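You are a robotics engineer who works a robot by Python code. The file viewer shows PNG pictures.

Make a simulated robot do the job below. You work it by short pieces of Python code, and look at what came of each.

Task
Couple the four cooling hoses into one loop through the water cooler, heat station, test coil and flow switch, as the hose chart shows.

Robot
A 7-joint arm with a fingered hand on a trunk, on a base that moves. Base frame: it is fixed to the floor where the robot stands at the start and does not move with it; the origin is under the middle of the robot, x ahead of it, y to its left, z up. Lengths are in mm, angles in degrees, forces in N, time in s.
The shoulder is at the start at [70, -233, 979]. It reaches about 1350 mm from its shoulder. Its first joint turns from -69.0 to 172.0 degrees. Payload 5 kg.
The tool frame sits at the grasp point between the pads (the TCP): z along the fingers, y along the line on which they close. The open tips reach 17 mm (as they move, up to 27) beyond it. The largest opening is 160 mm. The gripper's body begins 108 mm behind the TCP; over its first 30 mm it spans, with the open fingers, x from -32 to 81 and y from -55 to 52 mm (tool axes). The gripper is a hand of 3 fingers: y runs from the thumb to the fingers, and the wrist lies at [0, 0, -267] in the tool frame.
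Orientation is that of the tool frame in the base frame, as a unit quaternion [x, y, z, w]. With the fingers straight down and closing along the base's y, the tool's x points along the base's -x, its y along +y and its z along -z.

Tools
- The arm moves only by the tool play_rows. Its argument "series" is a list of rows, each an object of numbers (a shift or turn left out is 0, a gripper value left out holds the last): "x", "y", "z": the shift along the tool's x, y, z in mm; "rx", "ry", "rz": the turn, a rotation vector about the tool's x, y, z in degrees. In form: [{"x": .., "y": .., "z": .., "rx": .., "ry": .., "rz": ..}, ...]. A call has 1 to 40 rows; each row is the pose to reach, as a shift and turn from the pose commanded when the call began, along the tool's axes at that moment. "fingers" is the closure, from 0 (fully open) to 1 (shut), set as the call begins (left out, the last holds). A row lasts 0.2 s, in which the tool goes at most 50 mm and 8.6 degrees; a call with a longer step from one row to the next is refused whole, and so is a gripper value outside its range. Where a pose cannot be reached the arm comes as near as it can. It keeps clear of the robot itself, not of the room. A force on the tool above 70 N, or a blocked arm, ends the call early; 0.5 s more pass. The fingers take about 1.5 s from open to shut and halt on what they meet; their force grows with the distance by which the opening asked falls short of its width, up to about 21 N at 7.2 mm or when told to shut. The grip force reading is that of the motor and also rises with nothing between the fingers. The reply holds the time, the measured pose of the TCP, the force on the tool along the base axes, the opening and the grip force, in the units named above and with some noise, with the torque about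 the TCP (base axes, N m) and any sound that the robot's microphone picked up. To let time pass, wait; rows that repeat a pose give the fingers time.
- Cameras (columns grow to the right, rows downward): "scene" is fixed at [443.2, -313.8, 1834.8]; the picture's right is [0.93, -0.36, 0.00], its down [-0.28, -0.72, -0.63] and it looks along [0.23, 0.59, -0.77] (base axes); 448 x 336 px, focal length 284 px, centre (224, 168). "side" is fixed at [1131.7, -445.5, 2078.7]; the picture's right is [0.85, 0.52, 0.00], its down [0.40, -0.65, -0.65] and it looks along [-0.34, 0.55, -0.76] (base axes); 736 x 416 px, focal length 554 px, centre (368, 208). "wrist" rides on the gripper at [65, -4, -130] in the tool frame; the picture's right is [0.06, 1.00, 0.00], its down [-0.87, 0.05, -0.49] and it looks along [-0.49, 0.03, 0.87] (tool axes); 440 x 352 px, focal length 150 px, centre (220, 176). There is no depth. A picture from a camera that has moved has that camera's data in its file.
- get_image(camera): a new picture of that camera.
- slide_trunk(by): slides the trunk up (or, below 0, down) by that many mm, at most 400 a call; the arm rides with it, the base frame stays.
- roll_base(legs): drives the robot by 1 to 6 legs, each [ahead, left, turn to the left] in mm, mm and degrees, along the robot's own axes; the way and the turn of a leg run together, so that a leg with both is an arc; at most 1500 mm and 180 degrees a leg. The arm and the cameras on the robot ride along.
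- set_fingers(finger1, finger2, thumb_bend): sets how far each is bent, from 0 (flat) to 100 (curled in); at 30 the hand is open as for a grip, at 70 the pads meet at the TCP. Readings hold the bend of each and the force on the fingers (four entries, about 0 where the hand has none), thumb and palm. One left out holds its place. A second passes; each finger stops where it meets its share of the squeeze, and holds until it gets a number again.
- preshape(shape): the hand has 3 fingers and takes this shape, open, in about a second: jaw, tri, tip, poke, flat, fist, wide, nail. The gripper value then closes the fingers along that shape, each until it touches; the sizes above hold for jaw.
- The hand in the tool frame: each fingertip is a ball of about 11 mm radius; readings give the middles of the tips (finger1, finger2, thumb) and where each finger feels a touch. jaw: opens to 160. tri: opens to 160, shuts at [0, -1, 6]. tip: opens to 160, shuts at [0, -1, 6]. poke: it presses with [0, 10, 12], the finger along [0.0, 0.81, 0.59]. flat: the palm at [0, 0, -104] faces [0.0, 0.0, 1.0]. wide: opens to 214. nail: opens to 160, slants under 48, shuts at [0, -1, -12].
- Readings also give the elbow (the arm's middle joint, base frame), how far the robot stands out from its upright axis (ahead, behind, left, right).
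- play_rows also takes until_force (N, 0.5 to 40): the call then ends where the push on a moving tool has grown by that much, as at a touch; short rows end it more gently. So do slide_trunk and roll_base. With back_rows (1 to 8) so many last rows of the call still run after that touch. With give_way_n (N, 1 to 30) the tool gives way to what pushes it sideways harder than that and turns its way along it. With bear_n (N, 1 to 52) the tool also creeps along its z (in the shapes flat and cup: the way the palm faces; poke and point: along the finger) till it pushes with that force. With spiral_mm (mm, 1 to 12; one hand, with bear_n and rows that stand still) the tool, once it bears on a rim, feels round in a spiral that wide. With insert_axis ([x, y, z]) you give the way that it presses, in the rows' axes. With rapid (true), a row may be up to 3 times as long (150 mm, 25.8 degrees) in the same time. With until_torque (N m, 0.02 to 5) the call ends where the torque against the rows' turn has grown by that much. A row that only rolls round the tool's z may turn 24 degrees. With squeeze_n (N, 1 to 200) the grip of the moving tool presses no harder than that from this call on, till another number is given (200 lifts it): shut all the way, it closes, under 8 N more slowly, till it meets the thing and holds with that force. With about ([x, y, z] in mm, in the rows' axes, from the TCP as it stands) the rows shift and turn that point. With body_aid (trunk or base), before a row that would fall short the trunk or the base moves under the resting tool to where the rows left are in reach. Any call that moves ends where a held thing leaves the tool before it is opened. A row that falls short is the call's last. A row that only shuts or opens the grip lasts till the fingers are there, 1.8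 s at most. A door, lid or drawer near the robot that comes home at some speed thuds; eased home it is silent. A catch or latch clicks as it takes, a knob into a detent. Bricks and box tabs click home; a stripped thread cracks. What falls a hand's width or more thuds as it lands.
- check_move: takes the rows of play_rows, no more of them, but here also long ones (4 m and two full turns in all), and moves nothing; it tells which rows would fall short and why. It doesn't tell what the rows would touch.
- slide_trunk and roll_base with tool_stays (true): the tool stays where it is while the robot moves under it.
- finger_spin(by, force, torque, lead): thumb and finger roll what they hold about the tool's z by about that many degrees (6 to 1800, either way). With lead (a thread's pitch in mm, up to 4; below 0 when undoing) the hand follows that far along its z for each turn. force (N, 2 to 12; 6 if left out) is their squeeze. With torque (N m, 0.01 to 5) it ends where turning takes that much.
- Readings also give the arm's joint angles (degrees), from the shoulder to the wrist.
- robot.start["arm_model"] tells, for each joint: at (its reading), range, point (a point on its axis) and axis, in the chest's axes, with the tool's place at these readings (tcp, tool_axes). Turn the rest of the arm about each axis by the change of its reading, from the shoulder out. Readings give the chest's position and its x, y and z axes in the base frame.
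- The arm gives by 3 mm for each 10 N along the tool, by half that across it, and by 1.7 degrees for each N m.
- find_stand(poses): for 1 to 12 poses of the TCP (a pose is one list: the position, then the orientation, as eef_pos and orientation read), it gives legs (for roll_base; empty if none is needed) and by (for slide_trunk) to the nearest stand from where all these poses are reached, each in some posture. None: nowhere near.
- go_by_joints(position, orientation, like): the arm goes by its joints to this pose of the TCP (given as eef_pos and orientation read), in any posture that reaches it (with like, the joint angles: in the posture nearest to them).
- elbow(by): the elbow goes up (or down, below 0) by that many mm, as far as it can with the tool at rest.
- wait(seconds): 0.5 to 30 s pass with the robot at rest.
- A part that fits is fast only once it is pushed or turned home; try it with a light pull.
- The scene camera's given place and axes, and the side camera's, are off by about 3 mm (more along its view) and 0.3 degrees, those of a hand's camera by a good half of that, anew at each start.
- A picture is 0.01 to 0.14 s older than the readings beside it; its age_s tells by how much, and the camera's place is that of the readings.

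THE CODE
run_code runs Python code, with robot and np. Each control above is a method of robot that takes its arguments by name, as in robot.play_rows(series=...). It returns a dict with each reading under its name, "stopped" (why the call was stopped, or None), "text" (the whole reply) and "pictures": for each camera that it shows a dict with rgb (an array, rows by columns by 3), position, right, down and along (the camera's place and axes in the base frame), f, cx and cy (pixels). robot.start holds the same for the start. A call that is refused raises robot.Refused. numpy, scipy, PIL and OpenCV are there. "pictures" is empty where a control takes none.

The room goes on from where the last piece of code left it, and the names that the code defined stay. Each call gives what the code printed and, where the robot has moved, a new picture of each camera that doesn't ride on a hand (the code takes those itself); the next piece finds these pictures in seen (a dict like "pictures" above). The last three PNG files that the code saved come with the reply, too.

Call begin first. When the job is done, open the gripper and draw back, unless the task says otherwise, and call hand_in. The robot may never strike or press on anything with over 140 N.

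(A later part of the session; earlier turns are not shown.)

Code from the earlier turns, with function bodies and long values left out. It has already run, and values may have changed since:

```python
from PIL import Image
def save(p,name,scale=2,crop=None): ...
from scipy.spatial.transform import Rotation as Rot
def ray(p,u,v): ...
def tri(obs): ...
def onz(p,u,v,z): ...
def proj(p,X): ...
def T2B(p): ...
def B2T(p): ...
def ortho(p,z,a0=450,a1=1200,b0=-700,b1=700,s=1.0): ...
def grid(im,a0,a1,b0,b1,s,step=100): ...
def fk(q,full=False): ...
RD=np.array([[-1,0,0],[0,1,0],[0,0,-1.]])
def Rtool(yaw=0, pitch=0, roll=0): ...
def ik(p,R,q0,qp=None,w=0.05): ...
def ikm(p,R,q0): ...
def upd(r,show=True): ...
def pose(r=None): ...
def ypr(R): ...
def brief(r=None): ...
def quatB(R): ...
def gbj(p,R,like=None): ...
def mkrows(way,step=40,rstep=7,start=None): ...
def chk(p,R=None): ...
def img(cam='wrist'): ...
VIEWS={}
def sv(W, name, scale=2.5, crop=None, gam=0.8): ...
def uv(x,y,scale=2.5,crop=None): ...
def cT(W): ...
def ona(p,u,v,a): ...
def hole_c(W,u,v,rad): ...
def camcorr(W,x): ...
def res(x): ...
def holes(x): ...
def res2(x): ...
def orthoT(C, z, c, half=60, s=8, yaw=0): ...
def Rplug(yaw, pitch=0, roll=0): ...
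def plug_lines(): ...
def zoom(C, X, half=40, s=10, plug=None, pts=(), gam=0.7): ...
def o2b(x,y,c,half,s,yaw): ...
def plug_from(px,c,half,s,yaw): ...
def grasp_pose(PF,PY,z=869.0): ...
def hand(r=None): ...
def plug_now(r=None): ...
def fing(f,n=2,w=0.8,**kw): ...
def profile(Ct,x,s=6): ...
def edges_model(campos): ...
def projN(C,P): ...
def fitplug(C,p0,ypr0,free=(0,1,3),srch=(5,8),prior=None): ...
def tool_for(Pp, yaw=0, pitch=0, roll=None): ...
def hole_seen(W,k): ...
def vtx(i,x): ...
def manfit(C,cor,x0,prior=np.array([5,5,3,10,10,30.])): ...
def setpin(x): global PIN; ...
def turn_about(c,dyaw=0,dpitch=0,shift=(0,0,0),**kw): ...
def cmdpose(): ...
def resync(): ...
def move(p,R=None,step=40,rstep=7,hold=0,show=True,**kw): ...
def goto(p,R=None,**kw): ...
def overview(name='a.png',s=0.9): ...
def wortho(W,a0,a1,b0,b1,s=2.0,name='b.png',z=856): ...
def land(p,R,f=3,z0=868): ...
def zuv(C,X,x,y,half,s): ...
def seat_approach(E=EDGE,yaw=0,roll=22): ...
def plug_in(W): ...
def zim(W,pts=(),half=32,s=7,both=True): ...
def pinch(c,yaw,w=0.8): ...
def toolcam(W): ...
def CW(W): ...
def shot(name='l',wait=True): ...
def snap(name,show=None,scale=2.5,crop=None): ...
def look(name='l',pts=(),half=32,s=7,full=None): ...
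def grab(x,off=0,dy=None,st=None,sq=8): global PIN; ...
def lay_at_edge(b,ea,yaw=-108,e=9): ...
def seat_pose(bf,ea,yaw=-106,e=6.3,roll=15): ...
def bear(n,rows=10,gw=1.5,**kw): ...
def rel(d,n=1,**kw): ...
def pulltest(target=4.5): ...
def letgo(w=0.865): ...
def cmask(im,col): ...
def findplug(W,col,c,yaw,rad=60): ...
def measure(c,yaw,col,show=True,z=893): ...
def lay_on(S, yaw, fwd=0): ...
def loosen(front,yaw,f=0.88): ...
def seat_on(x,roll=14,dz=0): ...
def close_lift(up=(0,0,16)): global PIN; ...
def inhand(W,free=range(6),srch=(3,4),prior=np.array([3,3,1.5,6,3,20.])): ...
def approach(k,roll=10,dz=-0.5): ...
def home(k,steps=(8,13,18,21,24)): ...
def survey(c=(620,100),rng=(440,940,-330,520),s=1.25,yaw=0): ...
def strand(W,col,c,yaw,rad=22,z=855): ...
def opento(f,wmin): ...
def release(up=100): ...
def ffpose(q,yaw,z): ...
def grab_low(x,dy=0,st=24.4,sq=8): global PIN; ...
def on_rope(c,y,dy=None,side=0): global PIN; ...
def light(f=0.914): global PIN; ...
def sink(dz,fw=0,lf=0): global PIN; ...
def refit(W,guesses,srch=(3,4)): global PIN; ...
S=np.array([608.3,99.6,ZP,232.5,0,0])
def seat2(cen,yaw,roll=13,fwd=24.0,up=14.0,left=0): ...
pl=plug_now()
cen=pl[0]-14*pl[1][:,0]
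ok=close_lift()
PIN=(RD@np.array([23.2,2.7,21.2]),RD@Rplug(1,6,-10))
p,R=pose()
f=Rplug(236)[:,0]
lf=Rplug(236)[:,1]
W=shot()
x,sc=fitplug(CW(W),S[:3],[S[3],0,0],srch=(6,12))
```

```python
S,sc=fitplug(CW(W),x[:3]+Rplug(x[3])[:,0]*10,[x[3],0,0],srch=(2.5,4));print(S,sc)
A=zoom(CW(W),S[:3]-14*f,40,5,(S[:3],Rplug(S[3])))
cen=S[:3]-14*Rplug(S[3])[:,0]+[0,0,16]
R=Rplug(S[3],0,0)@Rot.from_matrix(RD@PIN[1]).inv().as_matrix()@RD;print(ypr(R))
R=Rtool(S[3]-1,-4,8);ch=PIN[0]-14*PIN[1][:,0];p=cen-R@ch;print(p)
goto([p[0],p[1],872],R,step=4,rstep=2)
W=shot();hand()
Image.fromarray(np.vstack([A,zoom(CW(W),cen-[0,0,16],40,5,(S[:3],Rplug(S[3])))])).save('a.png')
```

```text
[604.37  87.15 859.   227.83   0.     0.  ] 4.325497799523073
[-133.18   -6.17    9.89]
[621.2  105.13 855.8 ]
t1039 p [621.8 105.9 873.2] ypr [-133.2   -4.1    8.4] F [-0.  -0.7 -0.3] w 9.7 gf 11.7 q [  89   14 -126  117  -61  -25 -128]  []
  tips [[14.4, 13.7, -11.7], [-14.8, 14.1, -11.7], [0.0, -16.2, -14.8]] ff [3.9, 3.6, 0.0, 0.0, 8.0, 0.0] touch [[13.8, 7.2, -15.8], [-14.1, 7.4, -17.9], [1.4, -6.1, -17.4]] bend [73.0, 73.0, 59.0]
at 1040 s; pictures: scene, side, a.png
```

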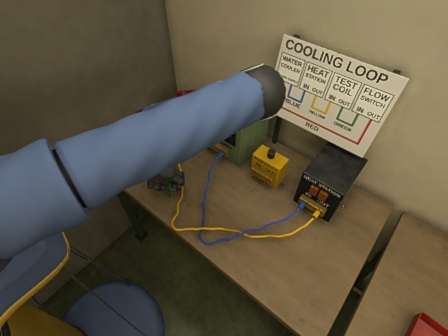

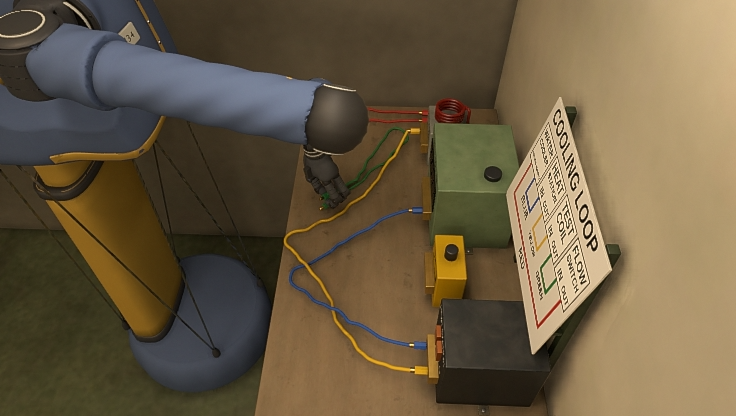

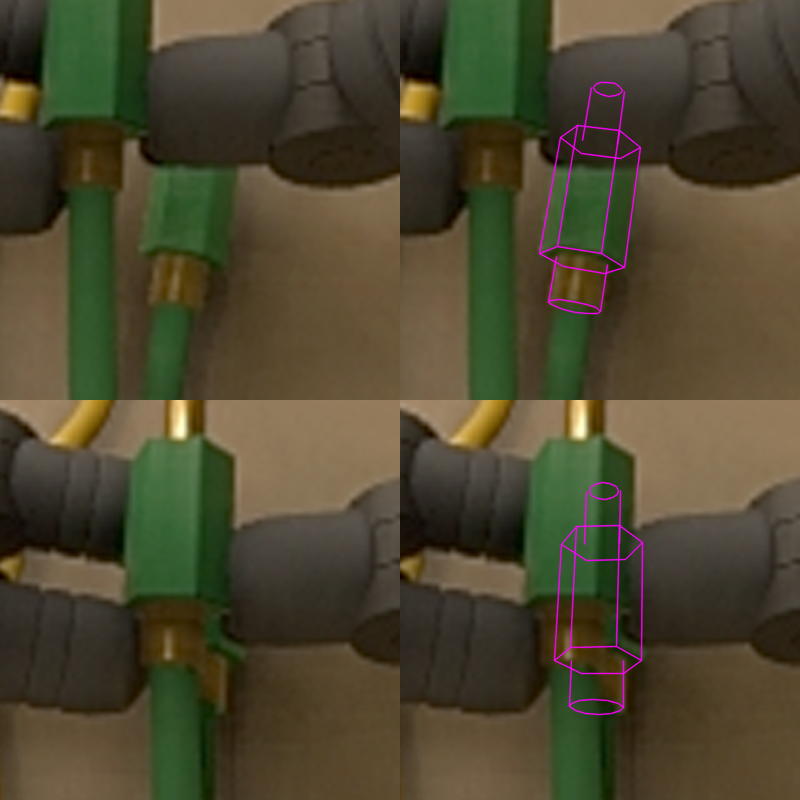

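```python
p0,R=cmdpose()
r=move([p0[0],p0[1],854],R,step=1,until_force=2);hand()
front=S[:3]+[0,0,16]
x=loosen(front,S[3],f=0.885)
```

```text
t1043 p [620.9 105.9 862.2] ypr [-133.1   -4.1    8.2] F [-1.6  0.1  0.8] w 9.7 gf 11.9 q [  88   14 -127  116  -61  -26 -128] STOP:stopped in row 14: the force on the tool changed by as much as was asked; the commanded pose now lies on the row's line, as far along as the tool got []
  tips [[14.4, 13.7, -11.7], [-14.8, 14.1, -11.7], [0.0, -16.2, -14.8]] ff [3.9, 3.9, 0.0, 0.1, 8.6, 0.0] touch [[14.2, 6.8, -16.1], [-13.7, 7.1, -14.5], [0.1, -6.6, -16.7]] bend [73.0, 73.0, 59.0]
plug [604.55  84.21 875.   235.87   0.     0.  ] score 7.1 wanted [604.37  87.15 875.  ]
6dof [605.77  86.33 877.53 235.97  -1.78   1.82] score 7.6
  tips [[14.4, 20.0, -11.9], [-15.0, 19.4, -10.7], [-0.5, -21.6, -12.1]] ff [0.1, 0.3, 0.1, 0.0, 0.2, 0.0] touch None bend [71.0, 71.0, 56.0]
at 1045 s; pictures: scene, side, a.png
```

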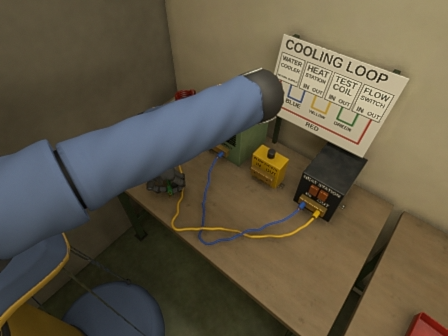

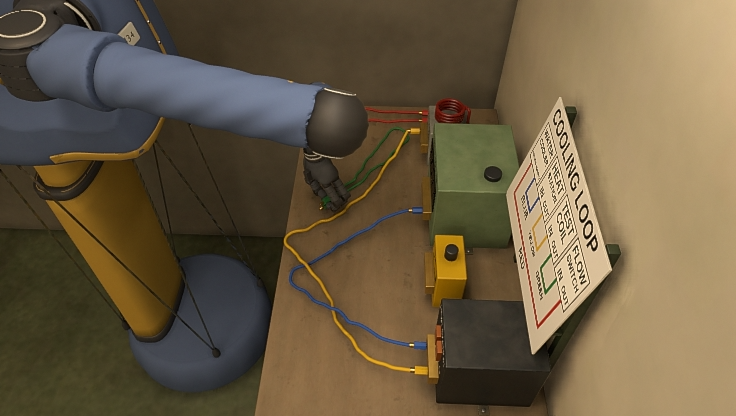

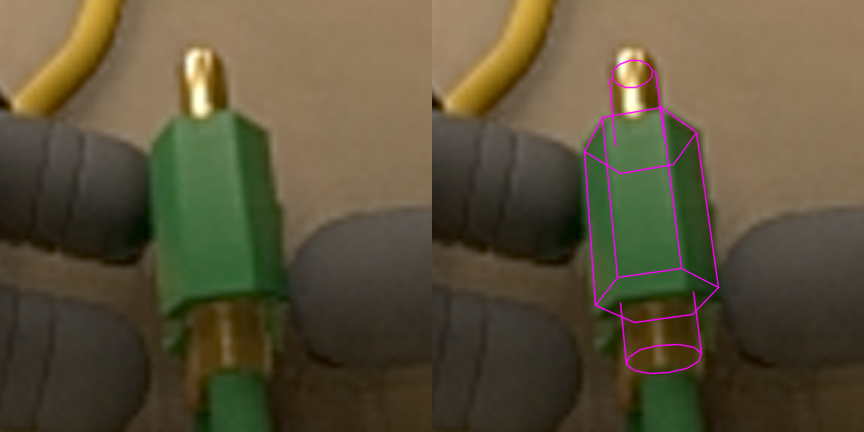

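```python
cen=np.array([605.8,86.3,877.5])-14*Rplug(236)[:,0]
seat2(cen,238,roll=16,fwd=24,up=13.5,left=0.3)
r=upd(robot.play_rows(series=[{}]*6,fingers=1.0,squeeze_n=4));hand()
W=shot();hand();refit(W,[(24,0,14,-2,0,-16),(24,0,14,-2,0,-28)],srch=(2.5,4));Image.fromarray(zim(W,half=36,s=7)).save('a.png')
```

```text
t1047 p [620.1 105.6 863.8] ypr [-121.9   -0.    16. ] F [ 0.5 -0.2  0.5] w 17.5 gf 0.0 q [  89    7 -129  116  -67  -28 -130]  []
  tips [[14.4, 20.0, -11.9], [-15.0, 19.4, -10.7], [-0.5, -21.6, -12.1]] ff [0.0, 0.0, 0.0, 0.0, 0.0, 0.0] touch None bend [71.0, 71.0, 56.0]
t1049 p [620.4 105.8 863.9] ypr [-121.9   -0.    16. ] F [ 0.1 -0.  -0.4] w 11.9 gf 3.8 q [  89    7 -129  116  -67  -28 -130]  []
  tips [[14.7, 15.9, -12.2], [-14.3, 17.0, -10.8], [0.1, -18.2, -12.6]] ff [1.2, 2.5, 0.0, 0.0, 3.6, 0.1] touch [[13.5, 6.6, -10.9], [-15.4, 8.0, -10.5], [-1.2, -7.9, -14.1]] bend [72.0, 72.0, 58.0]
  tips [[14.7, 15.9, -12.2], [-14.3, 17.0, -10.8], [0.1, -18.2, -12.6]] ff [1.2, 2.4, 0.0, 0.0, 3.6, 0.1] touch [[14.0, 6.6, -10.7], [-15.3, 8.3, -10.3], [-1.1, -7.6, -14.0]] bend [72.0, 72.0, 58.0]
  in hand (fwd,left,up,yaw,pitch,roll) [ 24.39  -1.01  15.74  -4.96   3.05 -26.24] score 8.7
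  in hand (fwd,left,up,yaw,pitch,roll) [ 24.37  -1.01  15.76  -4.97   3.09 -26.27] score 8.7
at 1050 s; pictures: scene, side, a.png
```

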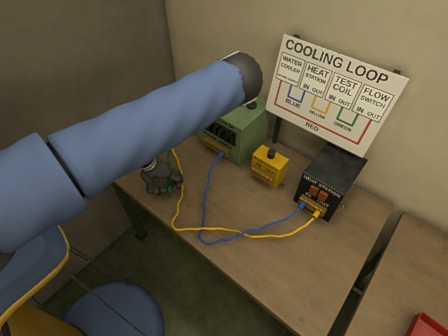

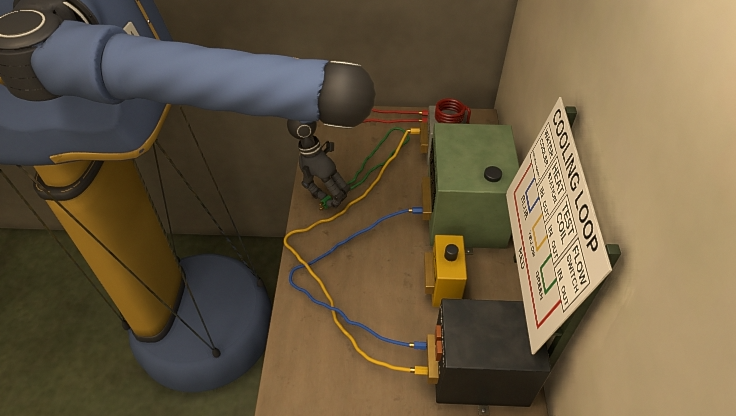

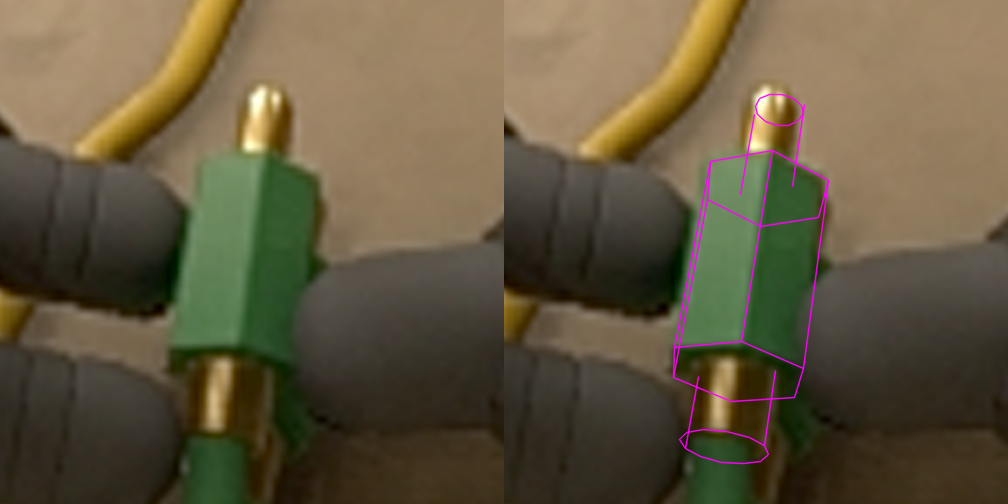

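```python
p,R=pose();resync();r=move(p+[0,0,12],R,step=3)
r=upd(robot.play_rows(series=[{}]*6,fingers=1.0,squeeze_n=200));hand()
upd(robot.wait(seconds=3));hand()
W=shot(wait=False);refit(W,[(25,0.5,13,-2,3,-18),(25,-1,13,-4,3,-26)],srch=(1.25,4));Image.fromarray(zim(W,half=36,s=7)).save('a.png')
```

```text
t1051 p [621.9 104.5 876.7] ypr [-121.9    0.1   16.1] F [-0.4 -1.4 -0.2] w 11.9 gf 3.7 q [  90    7 -129  118  -68  -28 -129]  []
t1052 p [620.  105.3 876. ] ypr [-121.9    0.1   16.1] F [ 1.1 -0.  -0.3] w 11.1 gf 21.3 q [  90    7 -129  118  -68  -27 -129]  []
  tips [[15.0, 15.1, -12.3], [-14.5, 16.3, -12.4], [0.3, -16.7, -15.0]] ff [6.5, 9.4, 0.1, 0.0, 17.7, 0.1] touch [[13.4, 6.8, -11.2], [-14.7, 7.6, -12.5], [-0.6, -7.4, -13.5]] bend [73.0, 72.0, 59.0]
t1055 p [620.5 105.2 875.8] ypr [-121.9    0.1   16.1] F [ 0.4 -0.  -0.1] w 11.1 gf 20.7 q [  90    7 -129  117  -68  -27 -129]  []
  tips [[15.0, 15.1, -12.3], [-14.5, 16.3, -12.4], [0.3, -16.7, -15.0]] ff [6.5, 9.4, 0.1, 0.0, 17.6, 0.1] touch [[12.5, 6.9, -11.3], [-14.7, 8.0, -11.6], [-1.4, -6.0, -14.3]] bend [73.0, 72.0, 59.0]
  in hand (fwd,left,up,yaw,pitch,roll) [ 27.37   0.85  14.96  -3.63   9.2  -29.09] score 9.5
  in hand (fwd,left,up,yaw,pitch,roll) [ 27.06   0.88  15.25  -3.53   8.77 -29.01] score 9.5
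at 1055 s; pictures: scene, side, a.png
```

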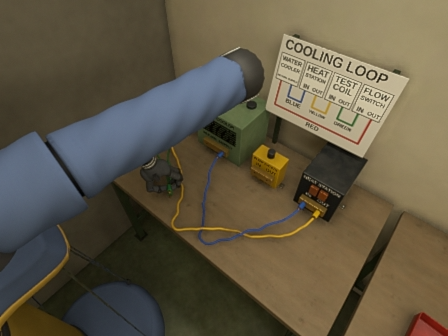

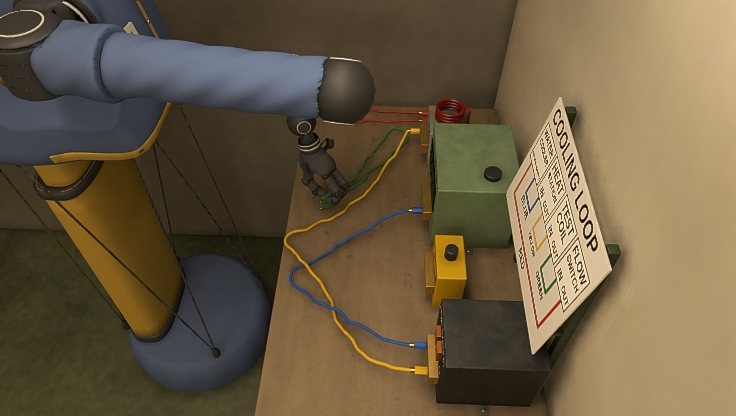

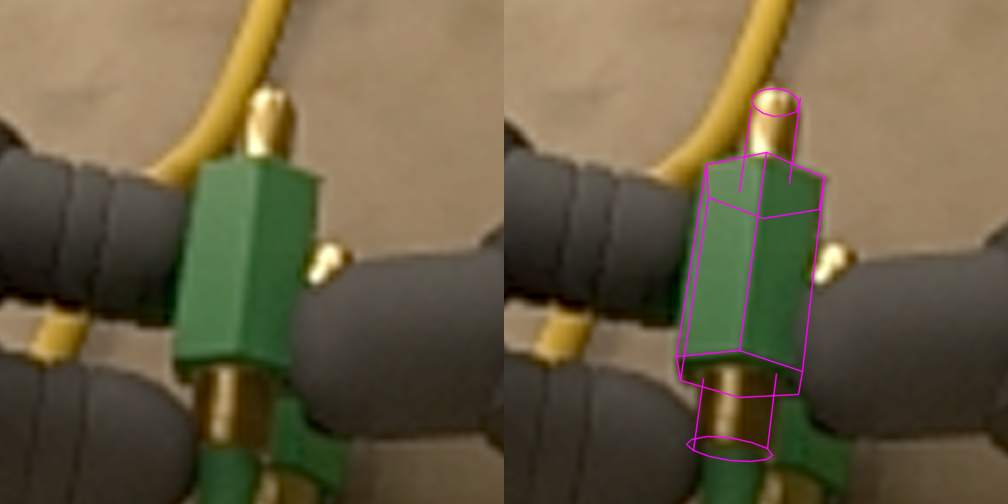

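```python
PIN=(RD@np.array([26.8,0.85,14.8]),RD@Rplug(-3.5,6,-29))
move([630,130,960],Rtool(236,0,5),step=12,rstep=4,show=False,until_force=6)
move([655,200,1080],Rtool(232,0,0),step=12,rstep=4,show=False,until_force=6)
r=move([690,270,1190],Rtool(225,0,0),step=12,rstep=4,until_force=6);hand()
W=shot();sv(W,'b.png',2.0);inhand(W)
```

```text
t1071 p [ 690.1  268.3 1192.5] ypr [-135.3   -0.1   -0.2] F [ 1.  -0.1 -1.2] w 11.0 gf 21.1 q [ 112    7 -108  108  -69   16 -124]  []
  tips [[15.0, 15.1, -12.3], [-14.5, 16.3, -12.4], [-0.3, -16.0, -14.9]] ff [5.9, 9.5, 0.0, 0.0, 17.3, 0.0] touch [[13.0, 6.9, -10.8], [-14.9, 8.2, -12.3], [-1.6, -7.5, -13.5]] bend [73.0, 72.0, 59.0]
  in hand (fwd,left,up,yaw,pitch,roll) [ 25.95   1.03  16.29  -3.3    8.22 -29.09] score 9.0
at 1072 s; pictures: scene, side, b.png
```

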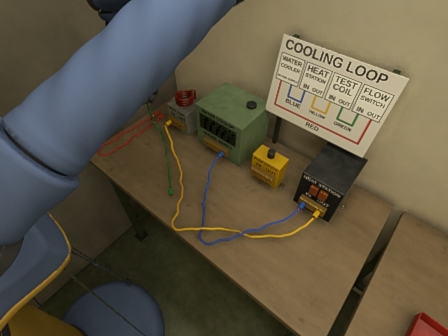

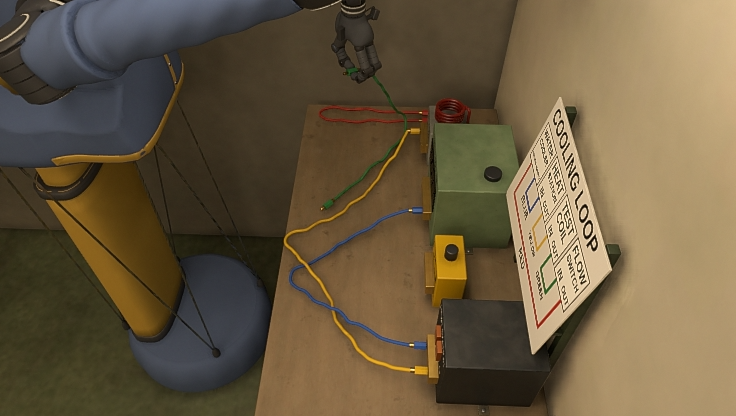

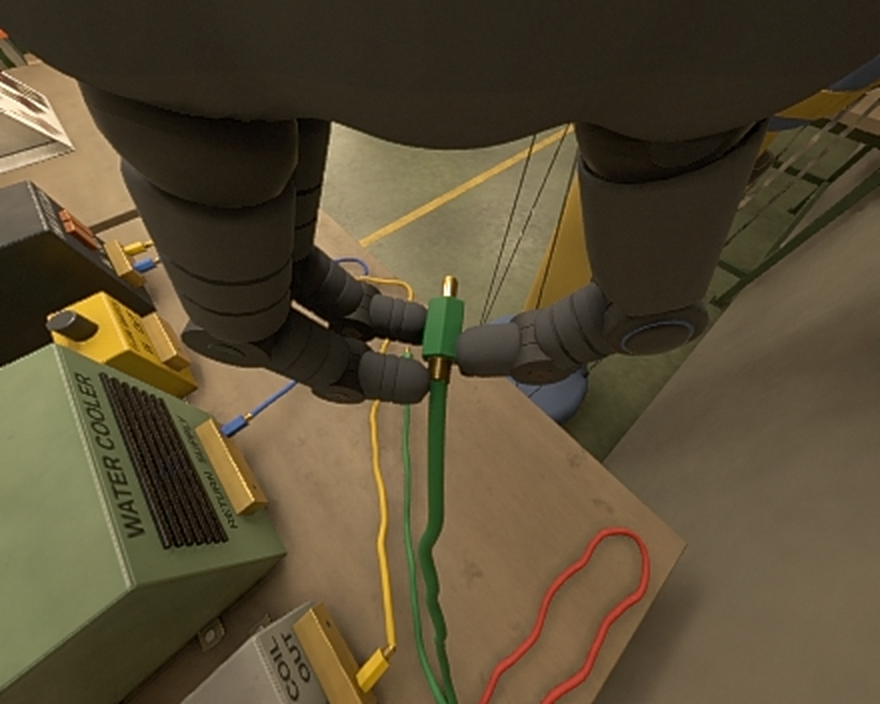

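```python
r=move([690,280,1290],Rtool(215,0,0),step=12,rstep=4,until_force=6)
W=shot();A=np.asarray(W['rgb'])[::-1,::-1]
r=move([690,270,1290],Rtool(120,0,0),step=12,rstep=6,until_force=6);hand()
W=shot();B=np.asarray(W['rgb'])[::-1,::-1]
Image.fromarray(np.hstack([A,B]).astype(np.uint8)).resize((1408,563)).save('b.png')
```

```text
t1076 p [ 689.5  279.7 1290. ] ypr [-145.     0.1   -0.1] F [-0.3  0.2 -0.8] w 11.0 gf 20.6 q [ 120    6 -105  107  -70   26 -115]  []
t1081 p [ 691.7  271.  1287.9] ypr [120.3   0.1   0.1] F [-0.1  0.4 -0.5] w 11.0 gf 21.0 q [ 121    7 -106  107  -69   25  -20]  []
  tips [[15.0, 15.1, -12.3], [-14.5, 16.3, -12.4], [-0.3, -16.0, -14.9]] ff [5.5, 9.6, 0.0, 0.0, 17.3, 0.1] touch [[13.5, 7.1, -10.3], [-14.5, 7.4, -11.9], [-1.2, -7.0, -13.5]] bend [73.0, 72.0, 59.0]
at 1082 s; pictures: scene, side, b.png
```

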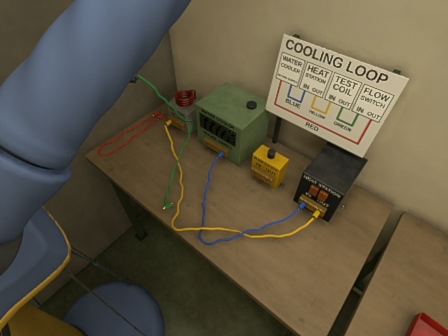

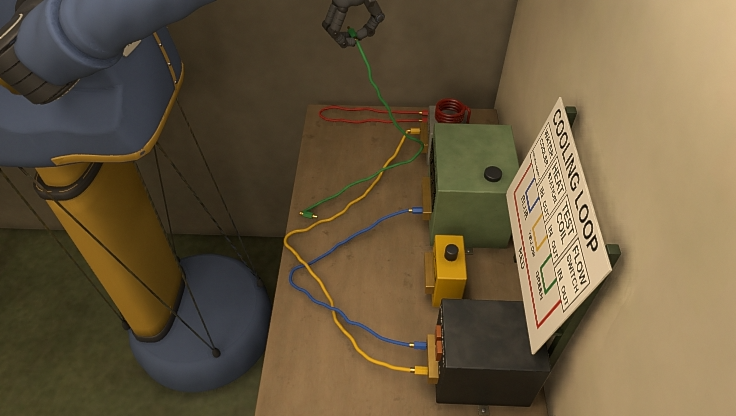

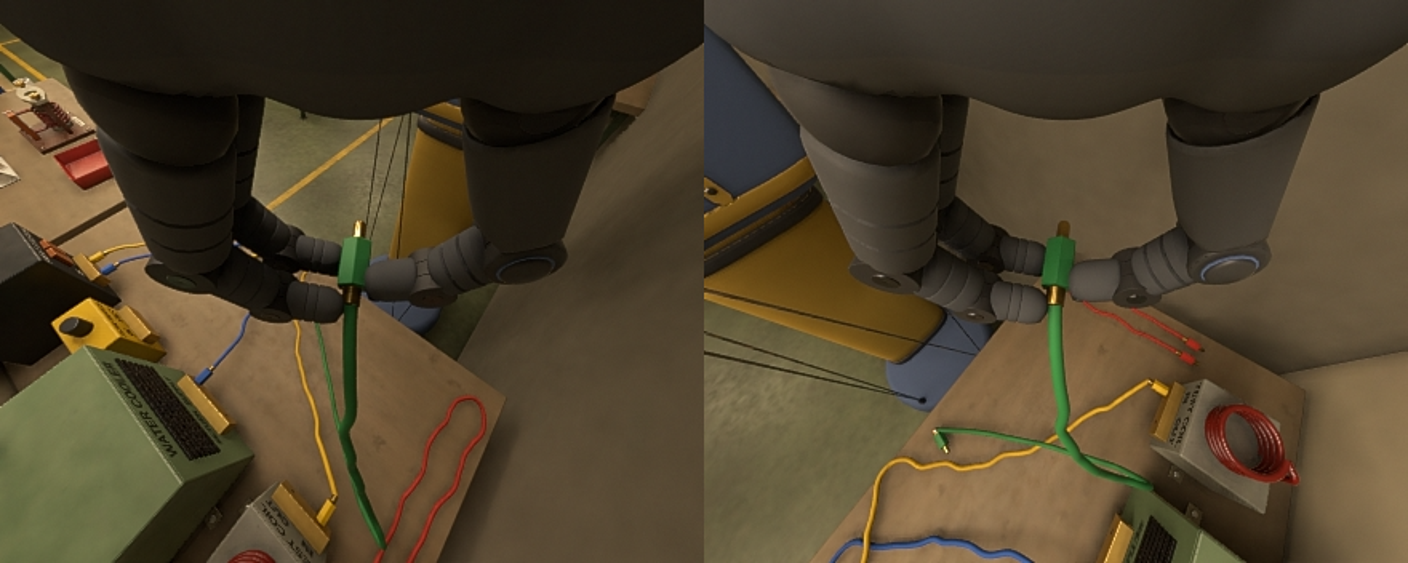

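```python
r=move([660,220,1420],Rtool(110,0,0),step=12,rstep=4,until_force=6)
W=shot();A=np.asarray(W['rgb'])[::-1,::-1];D1=img('side')
r=move([660,200,1420],Rtool(50,0,0),step=12,rstep=6,until_force=6);hand()
W=shot();B=np.asarray(W['rgb'])[::-1,::-1]
Image.fromarray(np.hstack([A,B]).astype(np.uint8)).resize((1408,563)).save('b.png')
```

```text
t1089 p [ 659.8  220.5 1419.8] ypr [110.1   0.1  -0.1] F [-0.5 -0.4 -1. ] w 11.0 gf 21.1 q [ 133   13 -105  111  -70   37  -11]  []
t1092 p [ 659.5  201.9 1420.4] ypr [49.7 -0.   0. ] F [ 0.8  0.2 -1.5] w 11.0 gf 21.1 q [ 135   14 -107  113  -68   38   49]  []
  tips [[15.0, 15.1, -12.3], [-14.5, 16.3, -12.4], [-0.3, -16.0, -14.9]] ff [5.3, 9.8, 0.0, 0.1, 17.1, 0.1] touch [[12.7, 7.0, -10.9], [-14.9, 7.5, -12.1], [-1.5, -7.0, -13.7]] bend [73.0, 72.0, 59.0]
at 1094 s; pictures: scene, side, b.png
```

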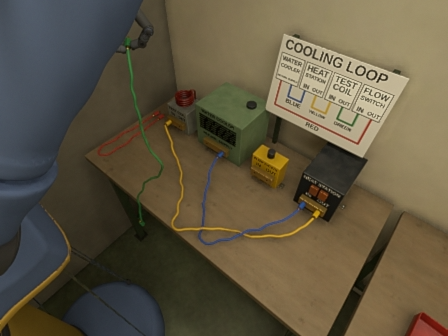

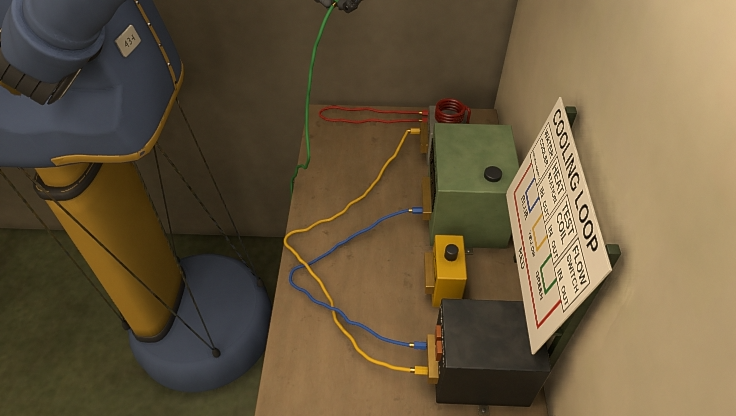

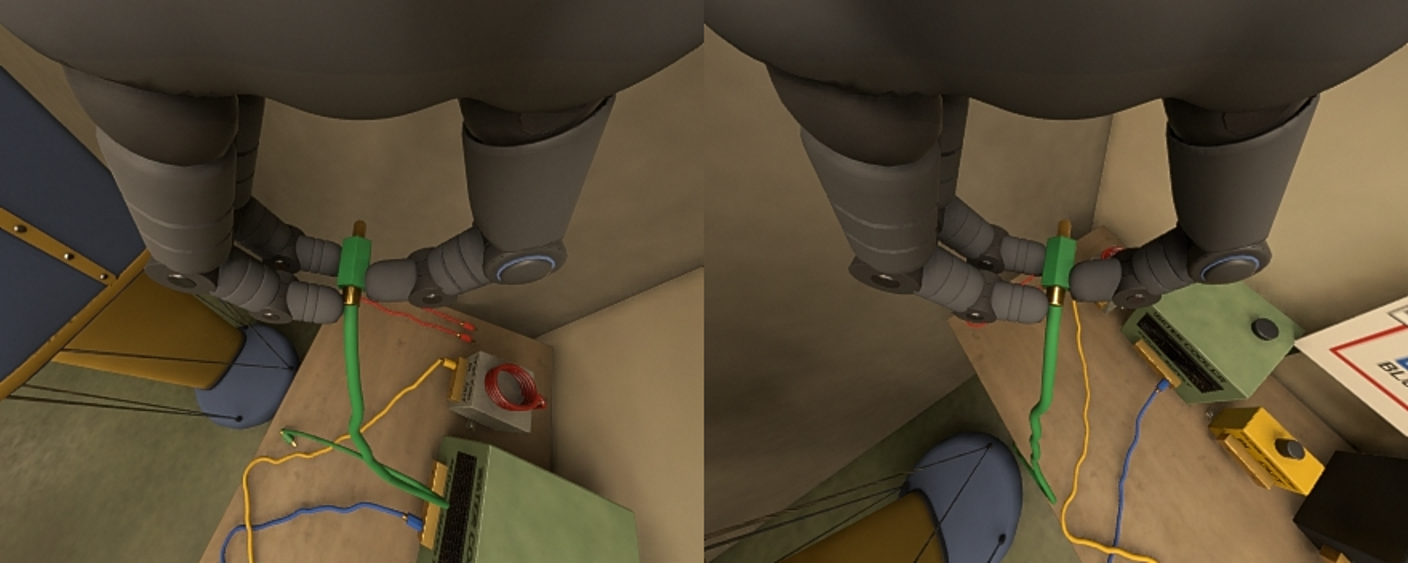

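```python
rows=mkrows([(np.array([650,200,1600.]),Rtool(50,0,0))],step=45)
print(robot.check_move(series=rows)['text'][:500])
S_=img('scene');D_=img('side')
Image.fromarray(np.asarray(S_['rgb']).astype(np.uint8)[120:260,90:230]).resize((700,700),Image.BICUBIC).save('a.png')
C=cT(S_)
for a_ in (470,490,505): print(ona(C,141,232,a_))
```

```text
every row is in reach
fingertips at the last pose, as now bent (base frame): [[454.0, 477.0, 1611.0], [459.0, 507.0, 1611.0], [488.0, 486.0, 1613.0]]
[470.   239.71 543.47]
[490.   301.88 433.33]
[505.   348.52 350.73]
at 1097 s; pictures: scene, side, a.png
```

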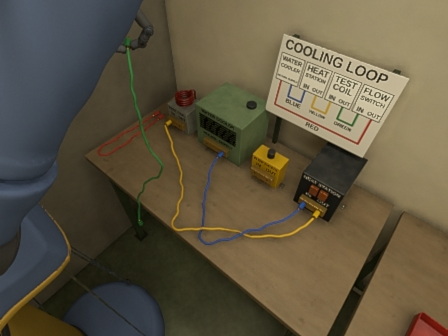

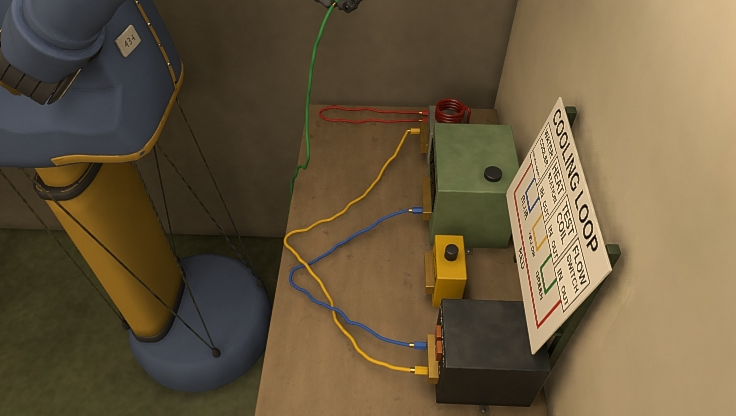

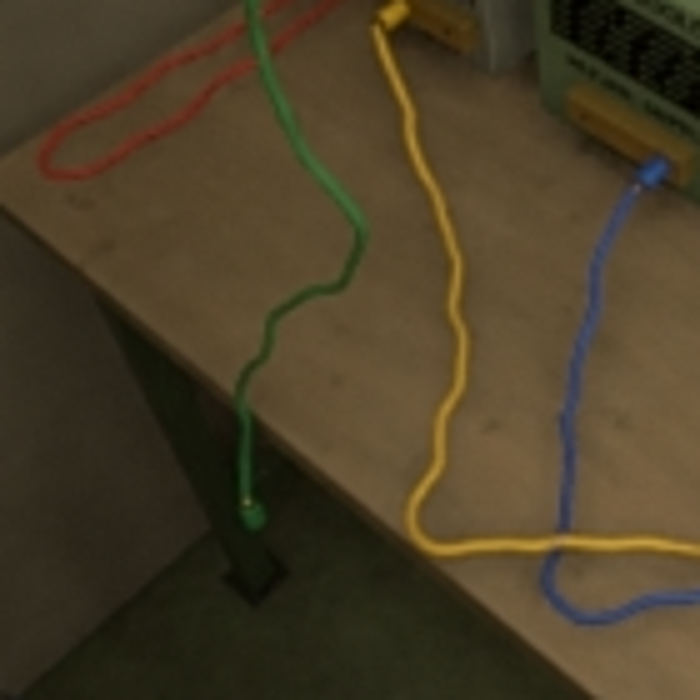

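```python
r=move([650,200,1530],Rtool(50,0,0),step=8,until_force=4);hand()
S1=img('scene')
if not r['stopped']:
    r=move([660,200,1620],Rtool(45,0,0),step=8,until_force=4);hand()
W=shot();sv(W,'b.png',2.0);save(S1,'a.png',2)
```

```text
t1102 p [ 651.1  199.3 1531.3] ypr [49.7 -0.1  0.1] F [-0.6  0.2 -1. ] w 10.7 gf 21.7 q [ 145   14 -108  107  -70   49   44]  []
  tips [[15.0, 15.1, -12.3], [-14.5, 16.3, -12.4], [-0.7, -14.9, -12.8]] ff [5.5, 9.9, 0.0, 0.0, 17.0, 0.0] touch [[12.6, 6.4, -11.0], [-14.9, 8.3, -11.4], [-0.8, -7.2, -14.4]] bend [73.0, 72.0, 59.0]
t1107 p [ 660.4  201.1 1619.7] ypr [45.1  0.2 -0.1] F [ 0.5 -0.5 -2. ] w 10.7 gf 20.8 q [ 153   10 -114   99  -71   59   40]  []
  tips [[15.0, 15.1, -12.3], [-14.5, 16.3, -12.4], [-0.7, -14.9, -12.8]] ff [5.3, 9.8, 0.0, 0.1, 17.0, 0.0] touch [[12.5, 6.8, -9.6], [-15.6, 7.6, -12.0], [0.3, -7.2, -14.2]] bend [73.0, 72.0, 59.0]
at 1108 s; pictures: scene, side, b.png, a.png
```

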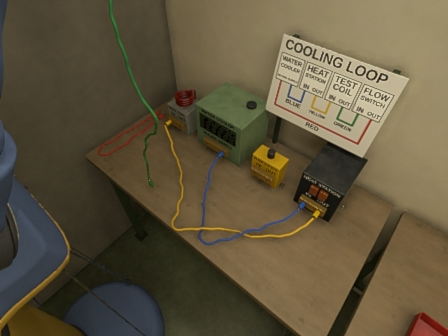

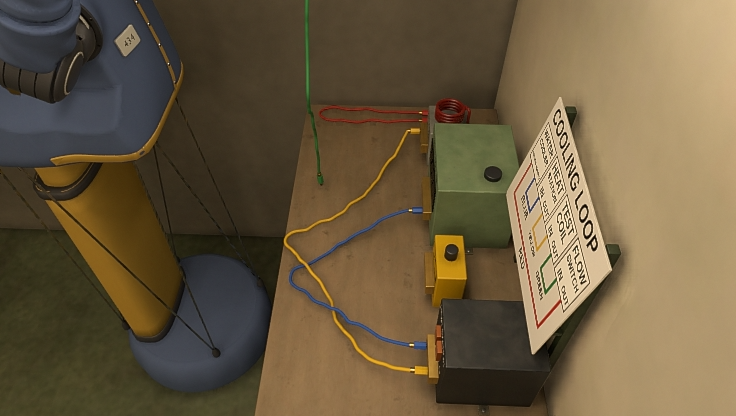

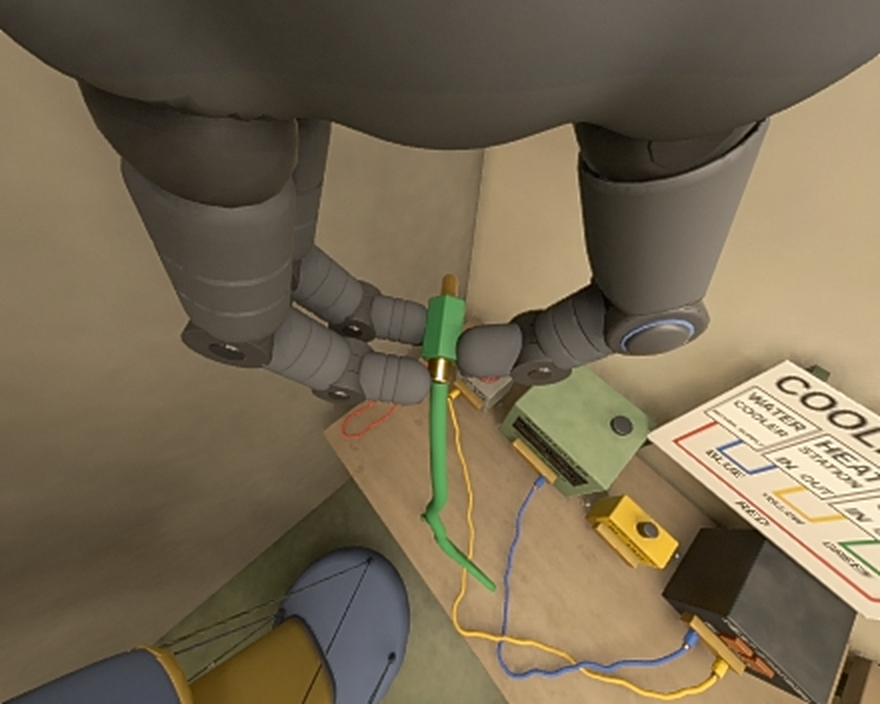

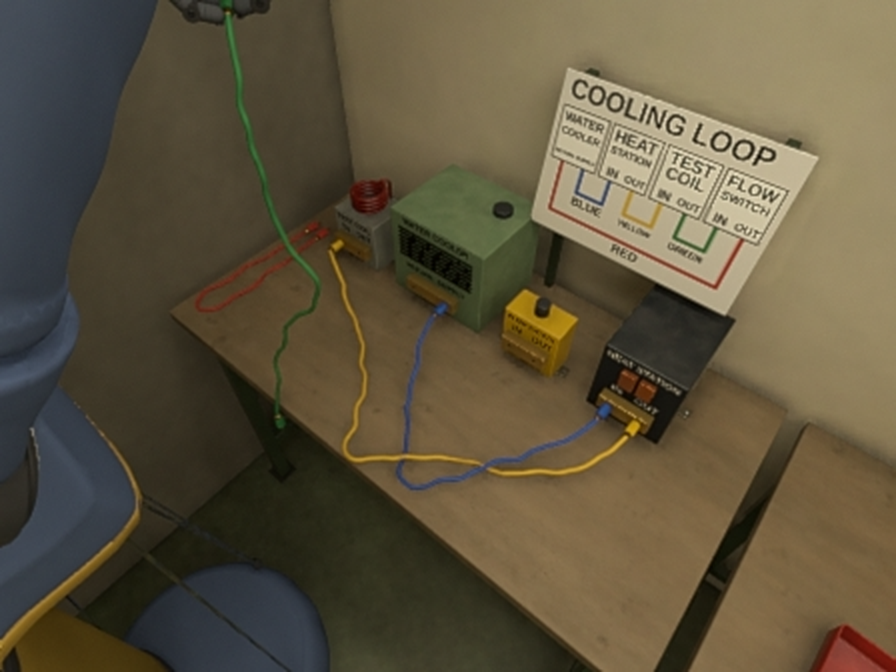

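```python
def tri(obs):
    A=np.zeros((3,3));b=np.zeros(3)
    for C,u,v in obs:
        d=C['along']+C['right']*(u-C['cx'])/C['f']+C['down']*(v-C['cy'])/C['f'];d=d/np.linalg.norm(d)
        M=np.eye(3)-np.outer(d,d);A+=M;b+=M@C['position']
    return np.linalg.solve(A,b)
S_=cT(img('scene'));D_=cT(img('side'))
print('G2',tri([(S_,151,184),(D_,320.5,181)]))
print('apex',tri([(S_,158,119),(CW(W),440-494/2,352-588/2)]))
print(proj(D_,tri([(S_,158,119),(CW(W),440-494/2,352-588/2)])))
print(inhand(W))
```

```text
G2 [584.77 201.74 854.99]
apex [ 610.63   59.62 1285.2 ]
[313.89  96.12]
  in hand (fwd,left,up,yaw,pitch,roll) [ 28.15   1.4   14.68  -4.43   9.78 -30.14] score 7.6
(array([-28.15,   1.4 , -14.68]), array([[-0.98, -0.15,  0.11],
       [-0.08,  0.86,  0.51],
       [-0.17,  0.49, -0.85]]))
at 1110 s; pictures: none, as the robot has not moved
```

```python
r=move([660,195,1665],Rtool(40,0,0),step=10,until_force=5,show=False)
r=move([700,-110,1665],Rtool(-40,0,0),step=12,rstep=4,until_force=5);hand()
upd(robot.wait(seconds=1.0),False)
W=shot(wait=False);sv(W,'b.png',2.0)
```

```text
t1126 p [ 698.7 -110.5 1665.7] ypr [-39.9   0.1  -0.3] F [-0.2 -0.4  0.5] w 9.7 gf 20.9 q [ 164   24 -139   99  -81   61   88]  []
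  tips [[14.3, 14.2, -12.9], [-14.5, 16.3, -12.4], [-0.7, -14.9, -12.8]] ff [5.9, 9.6, 0.0, 0.1, 16.1, 0.0] touch [[11.1, 5.4, -6.3], [-14.1, 8.1, -13.0], [-1.6, -6.8, -12.9]] bend [73.0, 72.0, 59.0]
at 1128 s; pictures: scene, side, b.png
```

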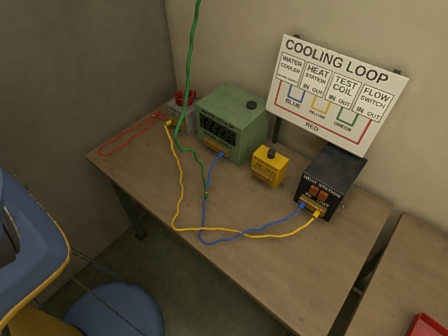

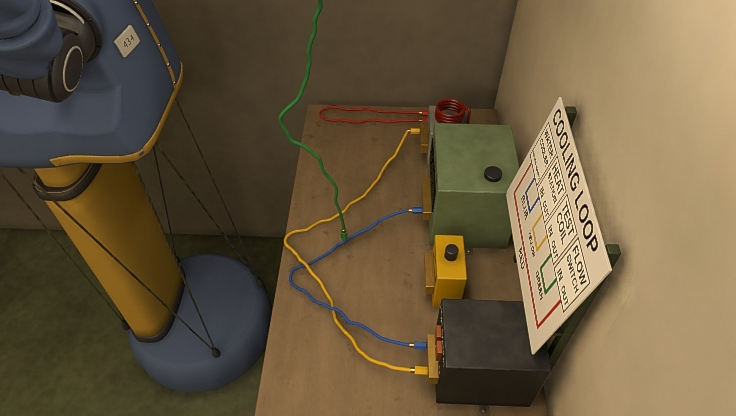

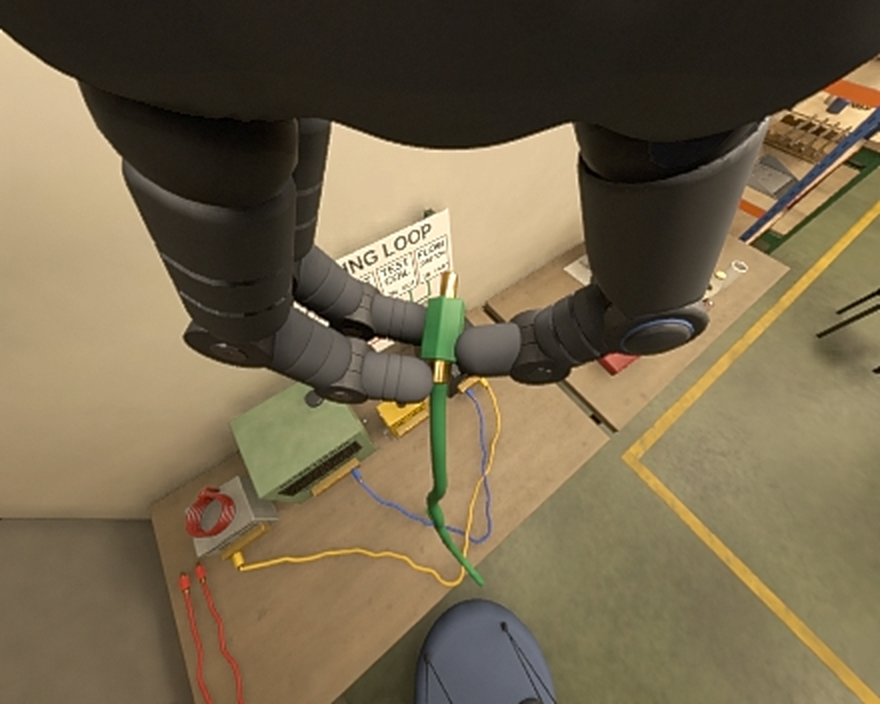

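```python
S_=cT(seen['scene']);D_=cT(seen['side'])
G=tri([(S_,205.5,194),(D_,344,237)]);p,R=pose();print('G2',G,p)
d=np.array([770,-160,862])-G;print(d)
d[:2]=np.clip(d[:2],-130,130)
q=p+d
move(p+[d[0],d[1],d[2]*0.3],Rtool(-40,0,0),step=22,show=False)
r=move(q+[-5,5,-25],Rtool(-40,0,0),step=20,show=False)
r=move([650,-40,1450],Rtool(-40,0,0),step=22,rstep=4);hand()
W=shot(wait=False);sv(W,'b.png',2.0)
```

```text
G2 [674.7  -33.21 893.47] [ 698.59 -110.77 1665.8 ]
[  95.3  -126.79  -31.47]
t1139 p [ 650.2  -42.6 1450.5] ypr [-40.4  -0.    0.3] F [ 0.7  0.1 -0.4] w 1.3 gf 20.9 q [ 149   34 -124  123  -67   41  122]  []
  tips [[15.0, 3.3, -15.8], [-13.8, 14.2, -11.9], [-0.1, -11.7, -14.2]] ff [0.0, 16.5, 0.0, 0.0, 16.5, 0.0] touch [None, [-14.4, 10.6, -12.6], [-2.9, -4.1, -12.0]] bend [78.0, 73.0, 86.0]
at 1140 s; pictures: scene, side, b.png
```

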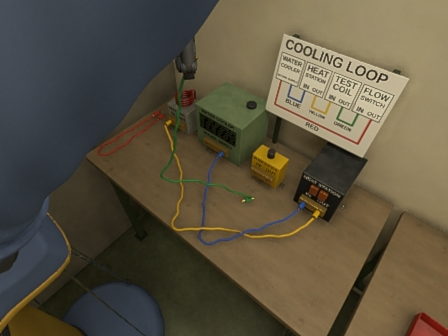

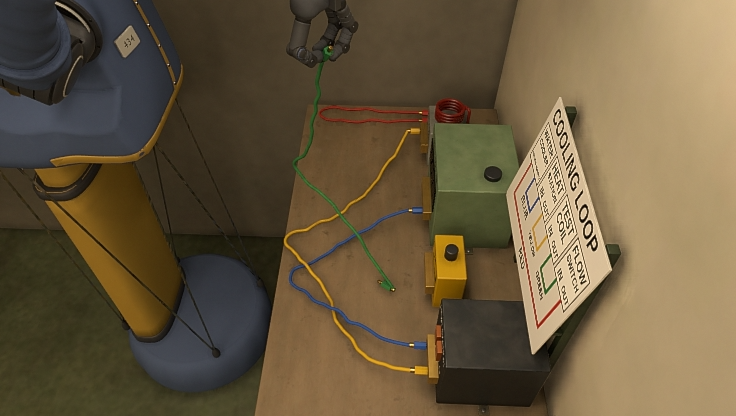

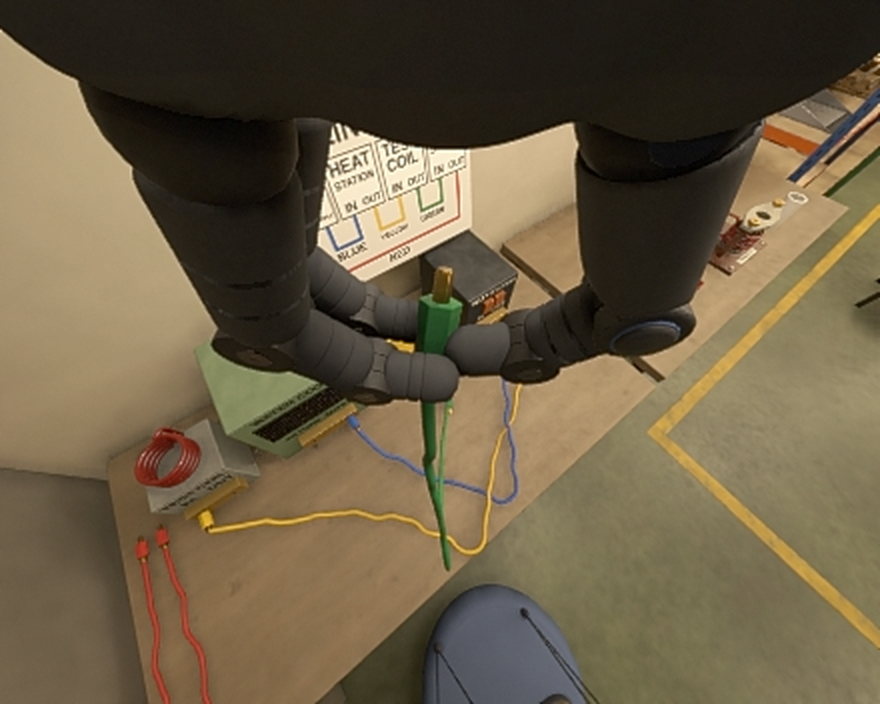

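```python
move([665,130,1300],Rtool(-25,0,0),step=28,rstep=4,show=False)
r=move([700,250,1080],Rtool(0,0,0),step=28,rstep=4,show=False)
r=move([715,300,960],Rtool(15,0,0),step=22,rstep=4);hand()
W=shot(wait=False);sv(W,'b.png',2.0);overview()
```

```text
t1147 p [716.6 300.8 959.9] ypr [15.2 -0.   0.3] F [ 0.1  0.2 -0.6] w 1.3 gf 20.8 q [ 104   -6 -129   98  -48    8   85]  []
  tips [[15.0, 3.3, -15.8], [-15.1, 14.5, -12.4], [-0.1, -11.7, -14.2]] ff [0.0, 15.1, 0.0, 0.1, 16.3, 0.0] touch [None, [-12.7, 10.2, -13.3], [-2.9, -3.7, -11.4]] bend [78.0, 73.0, 86.0]
at 1148 s; pictures: scene, side, b.png, a.png
```

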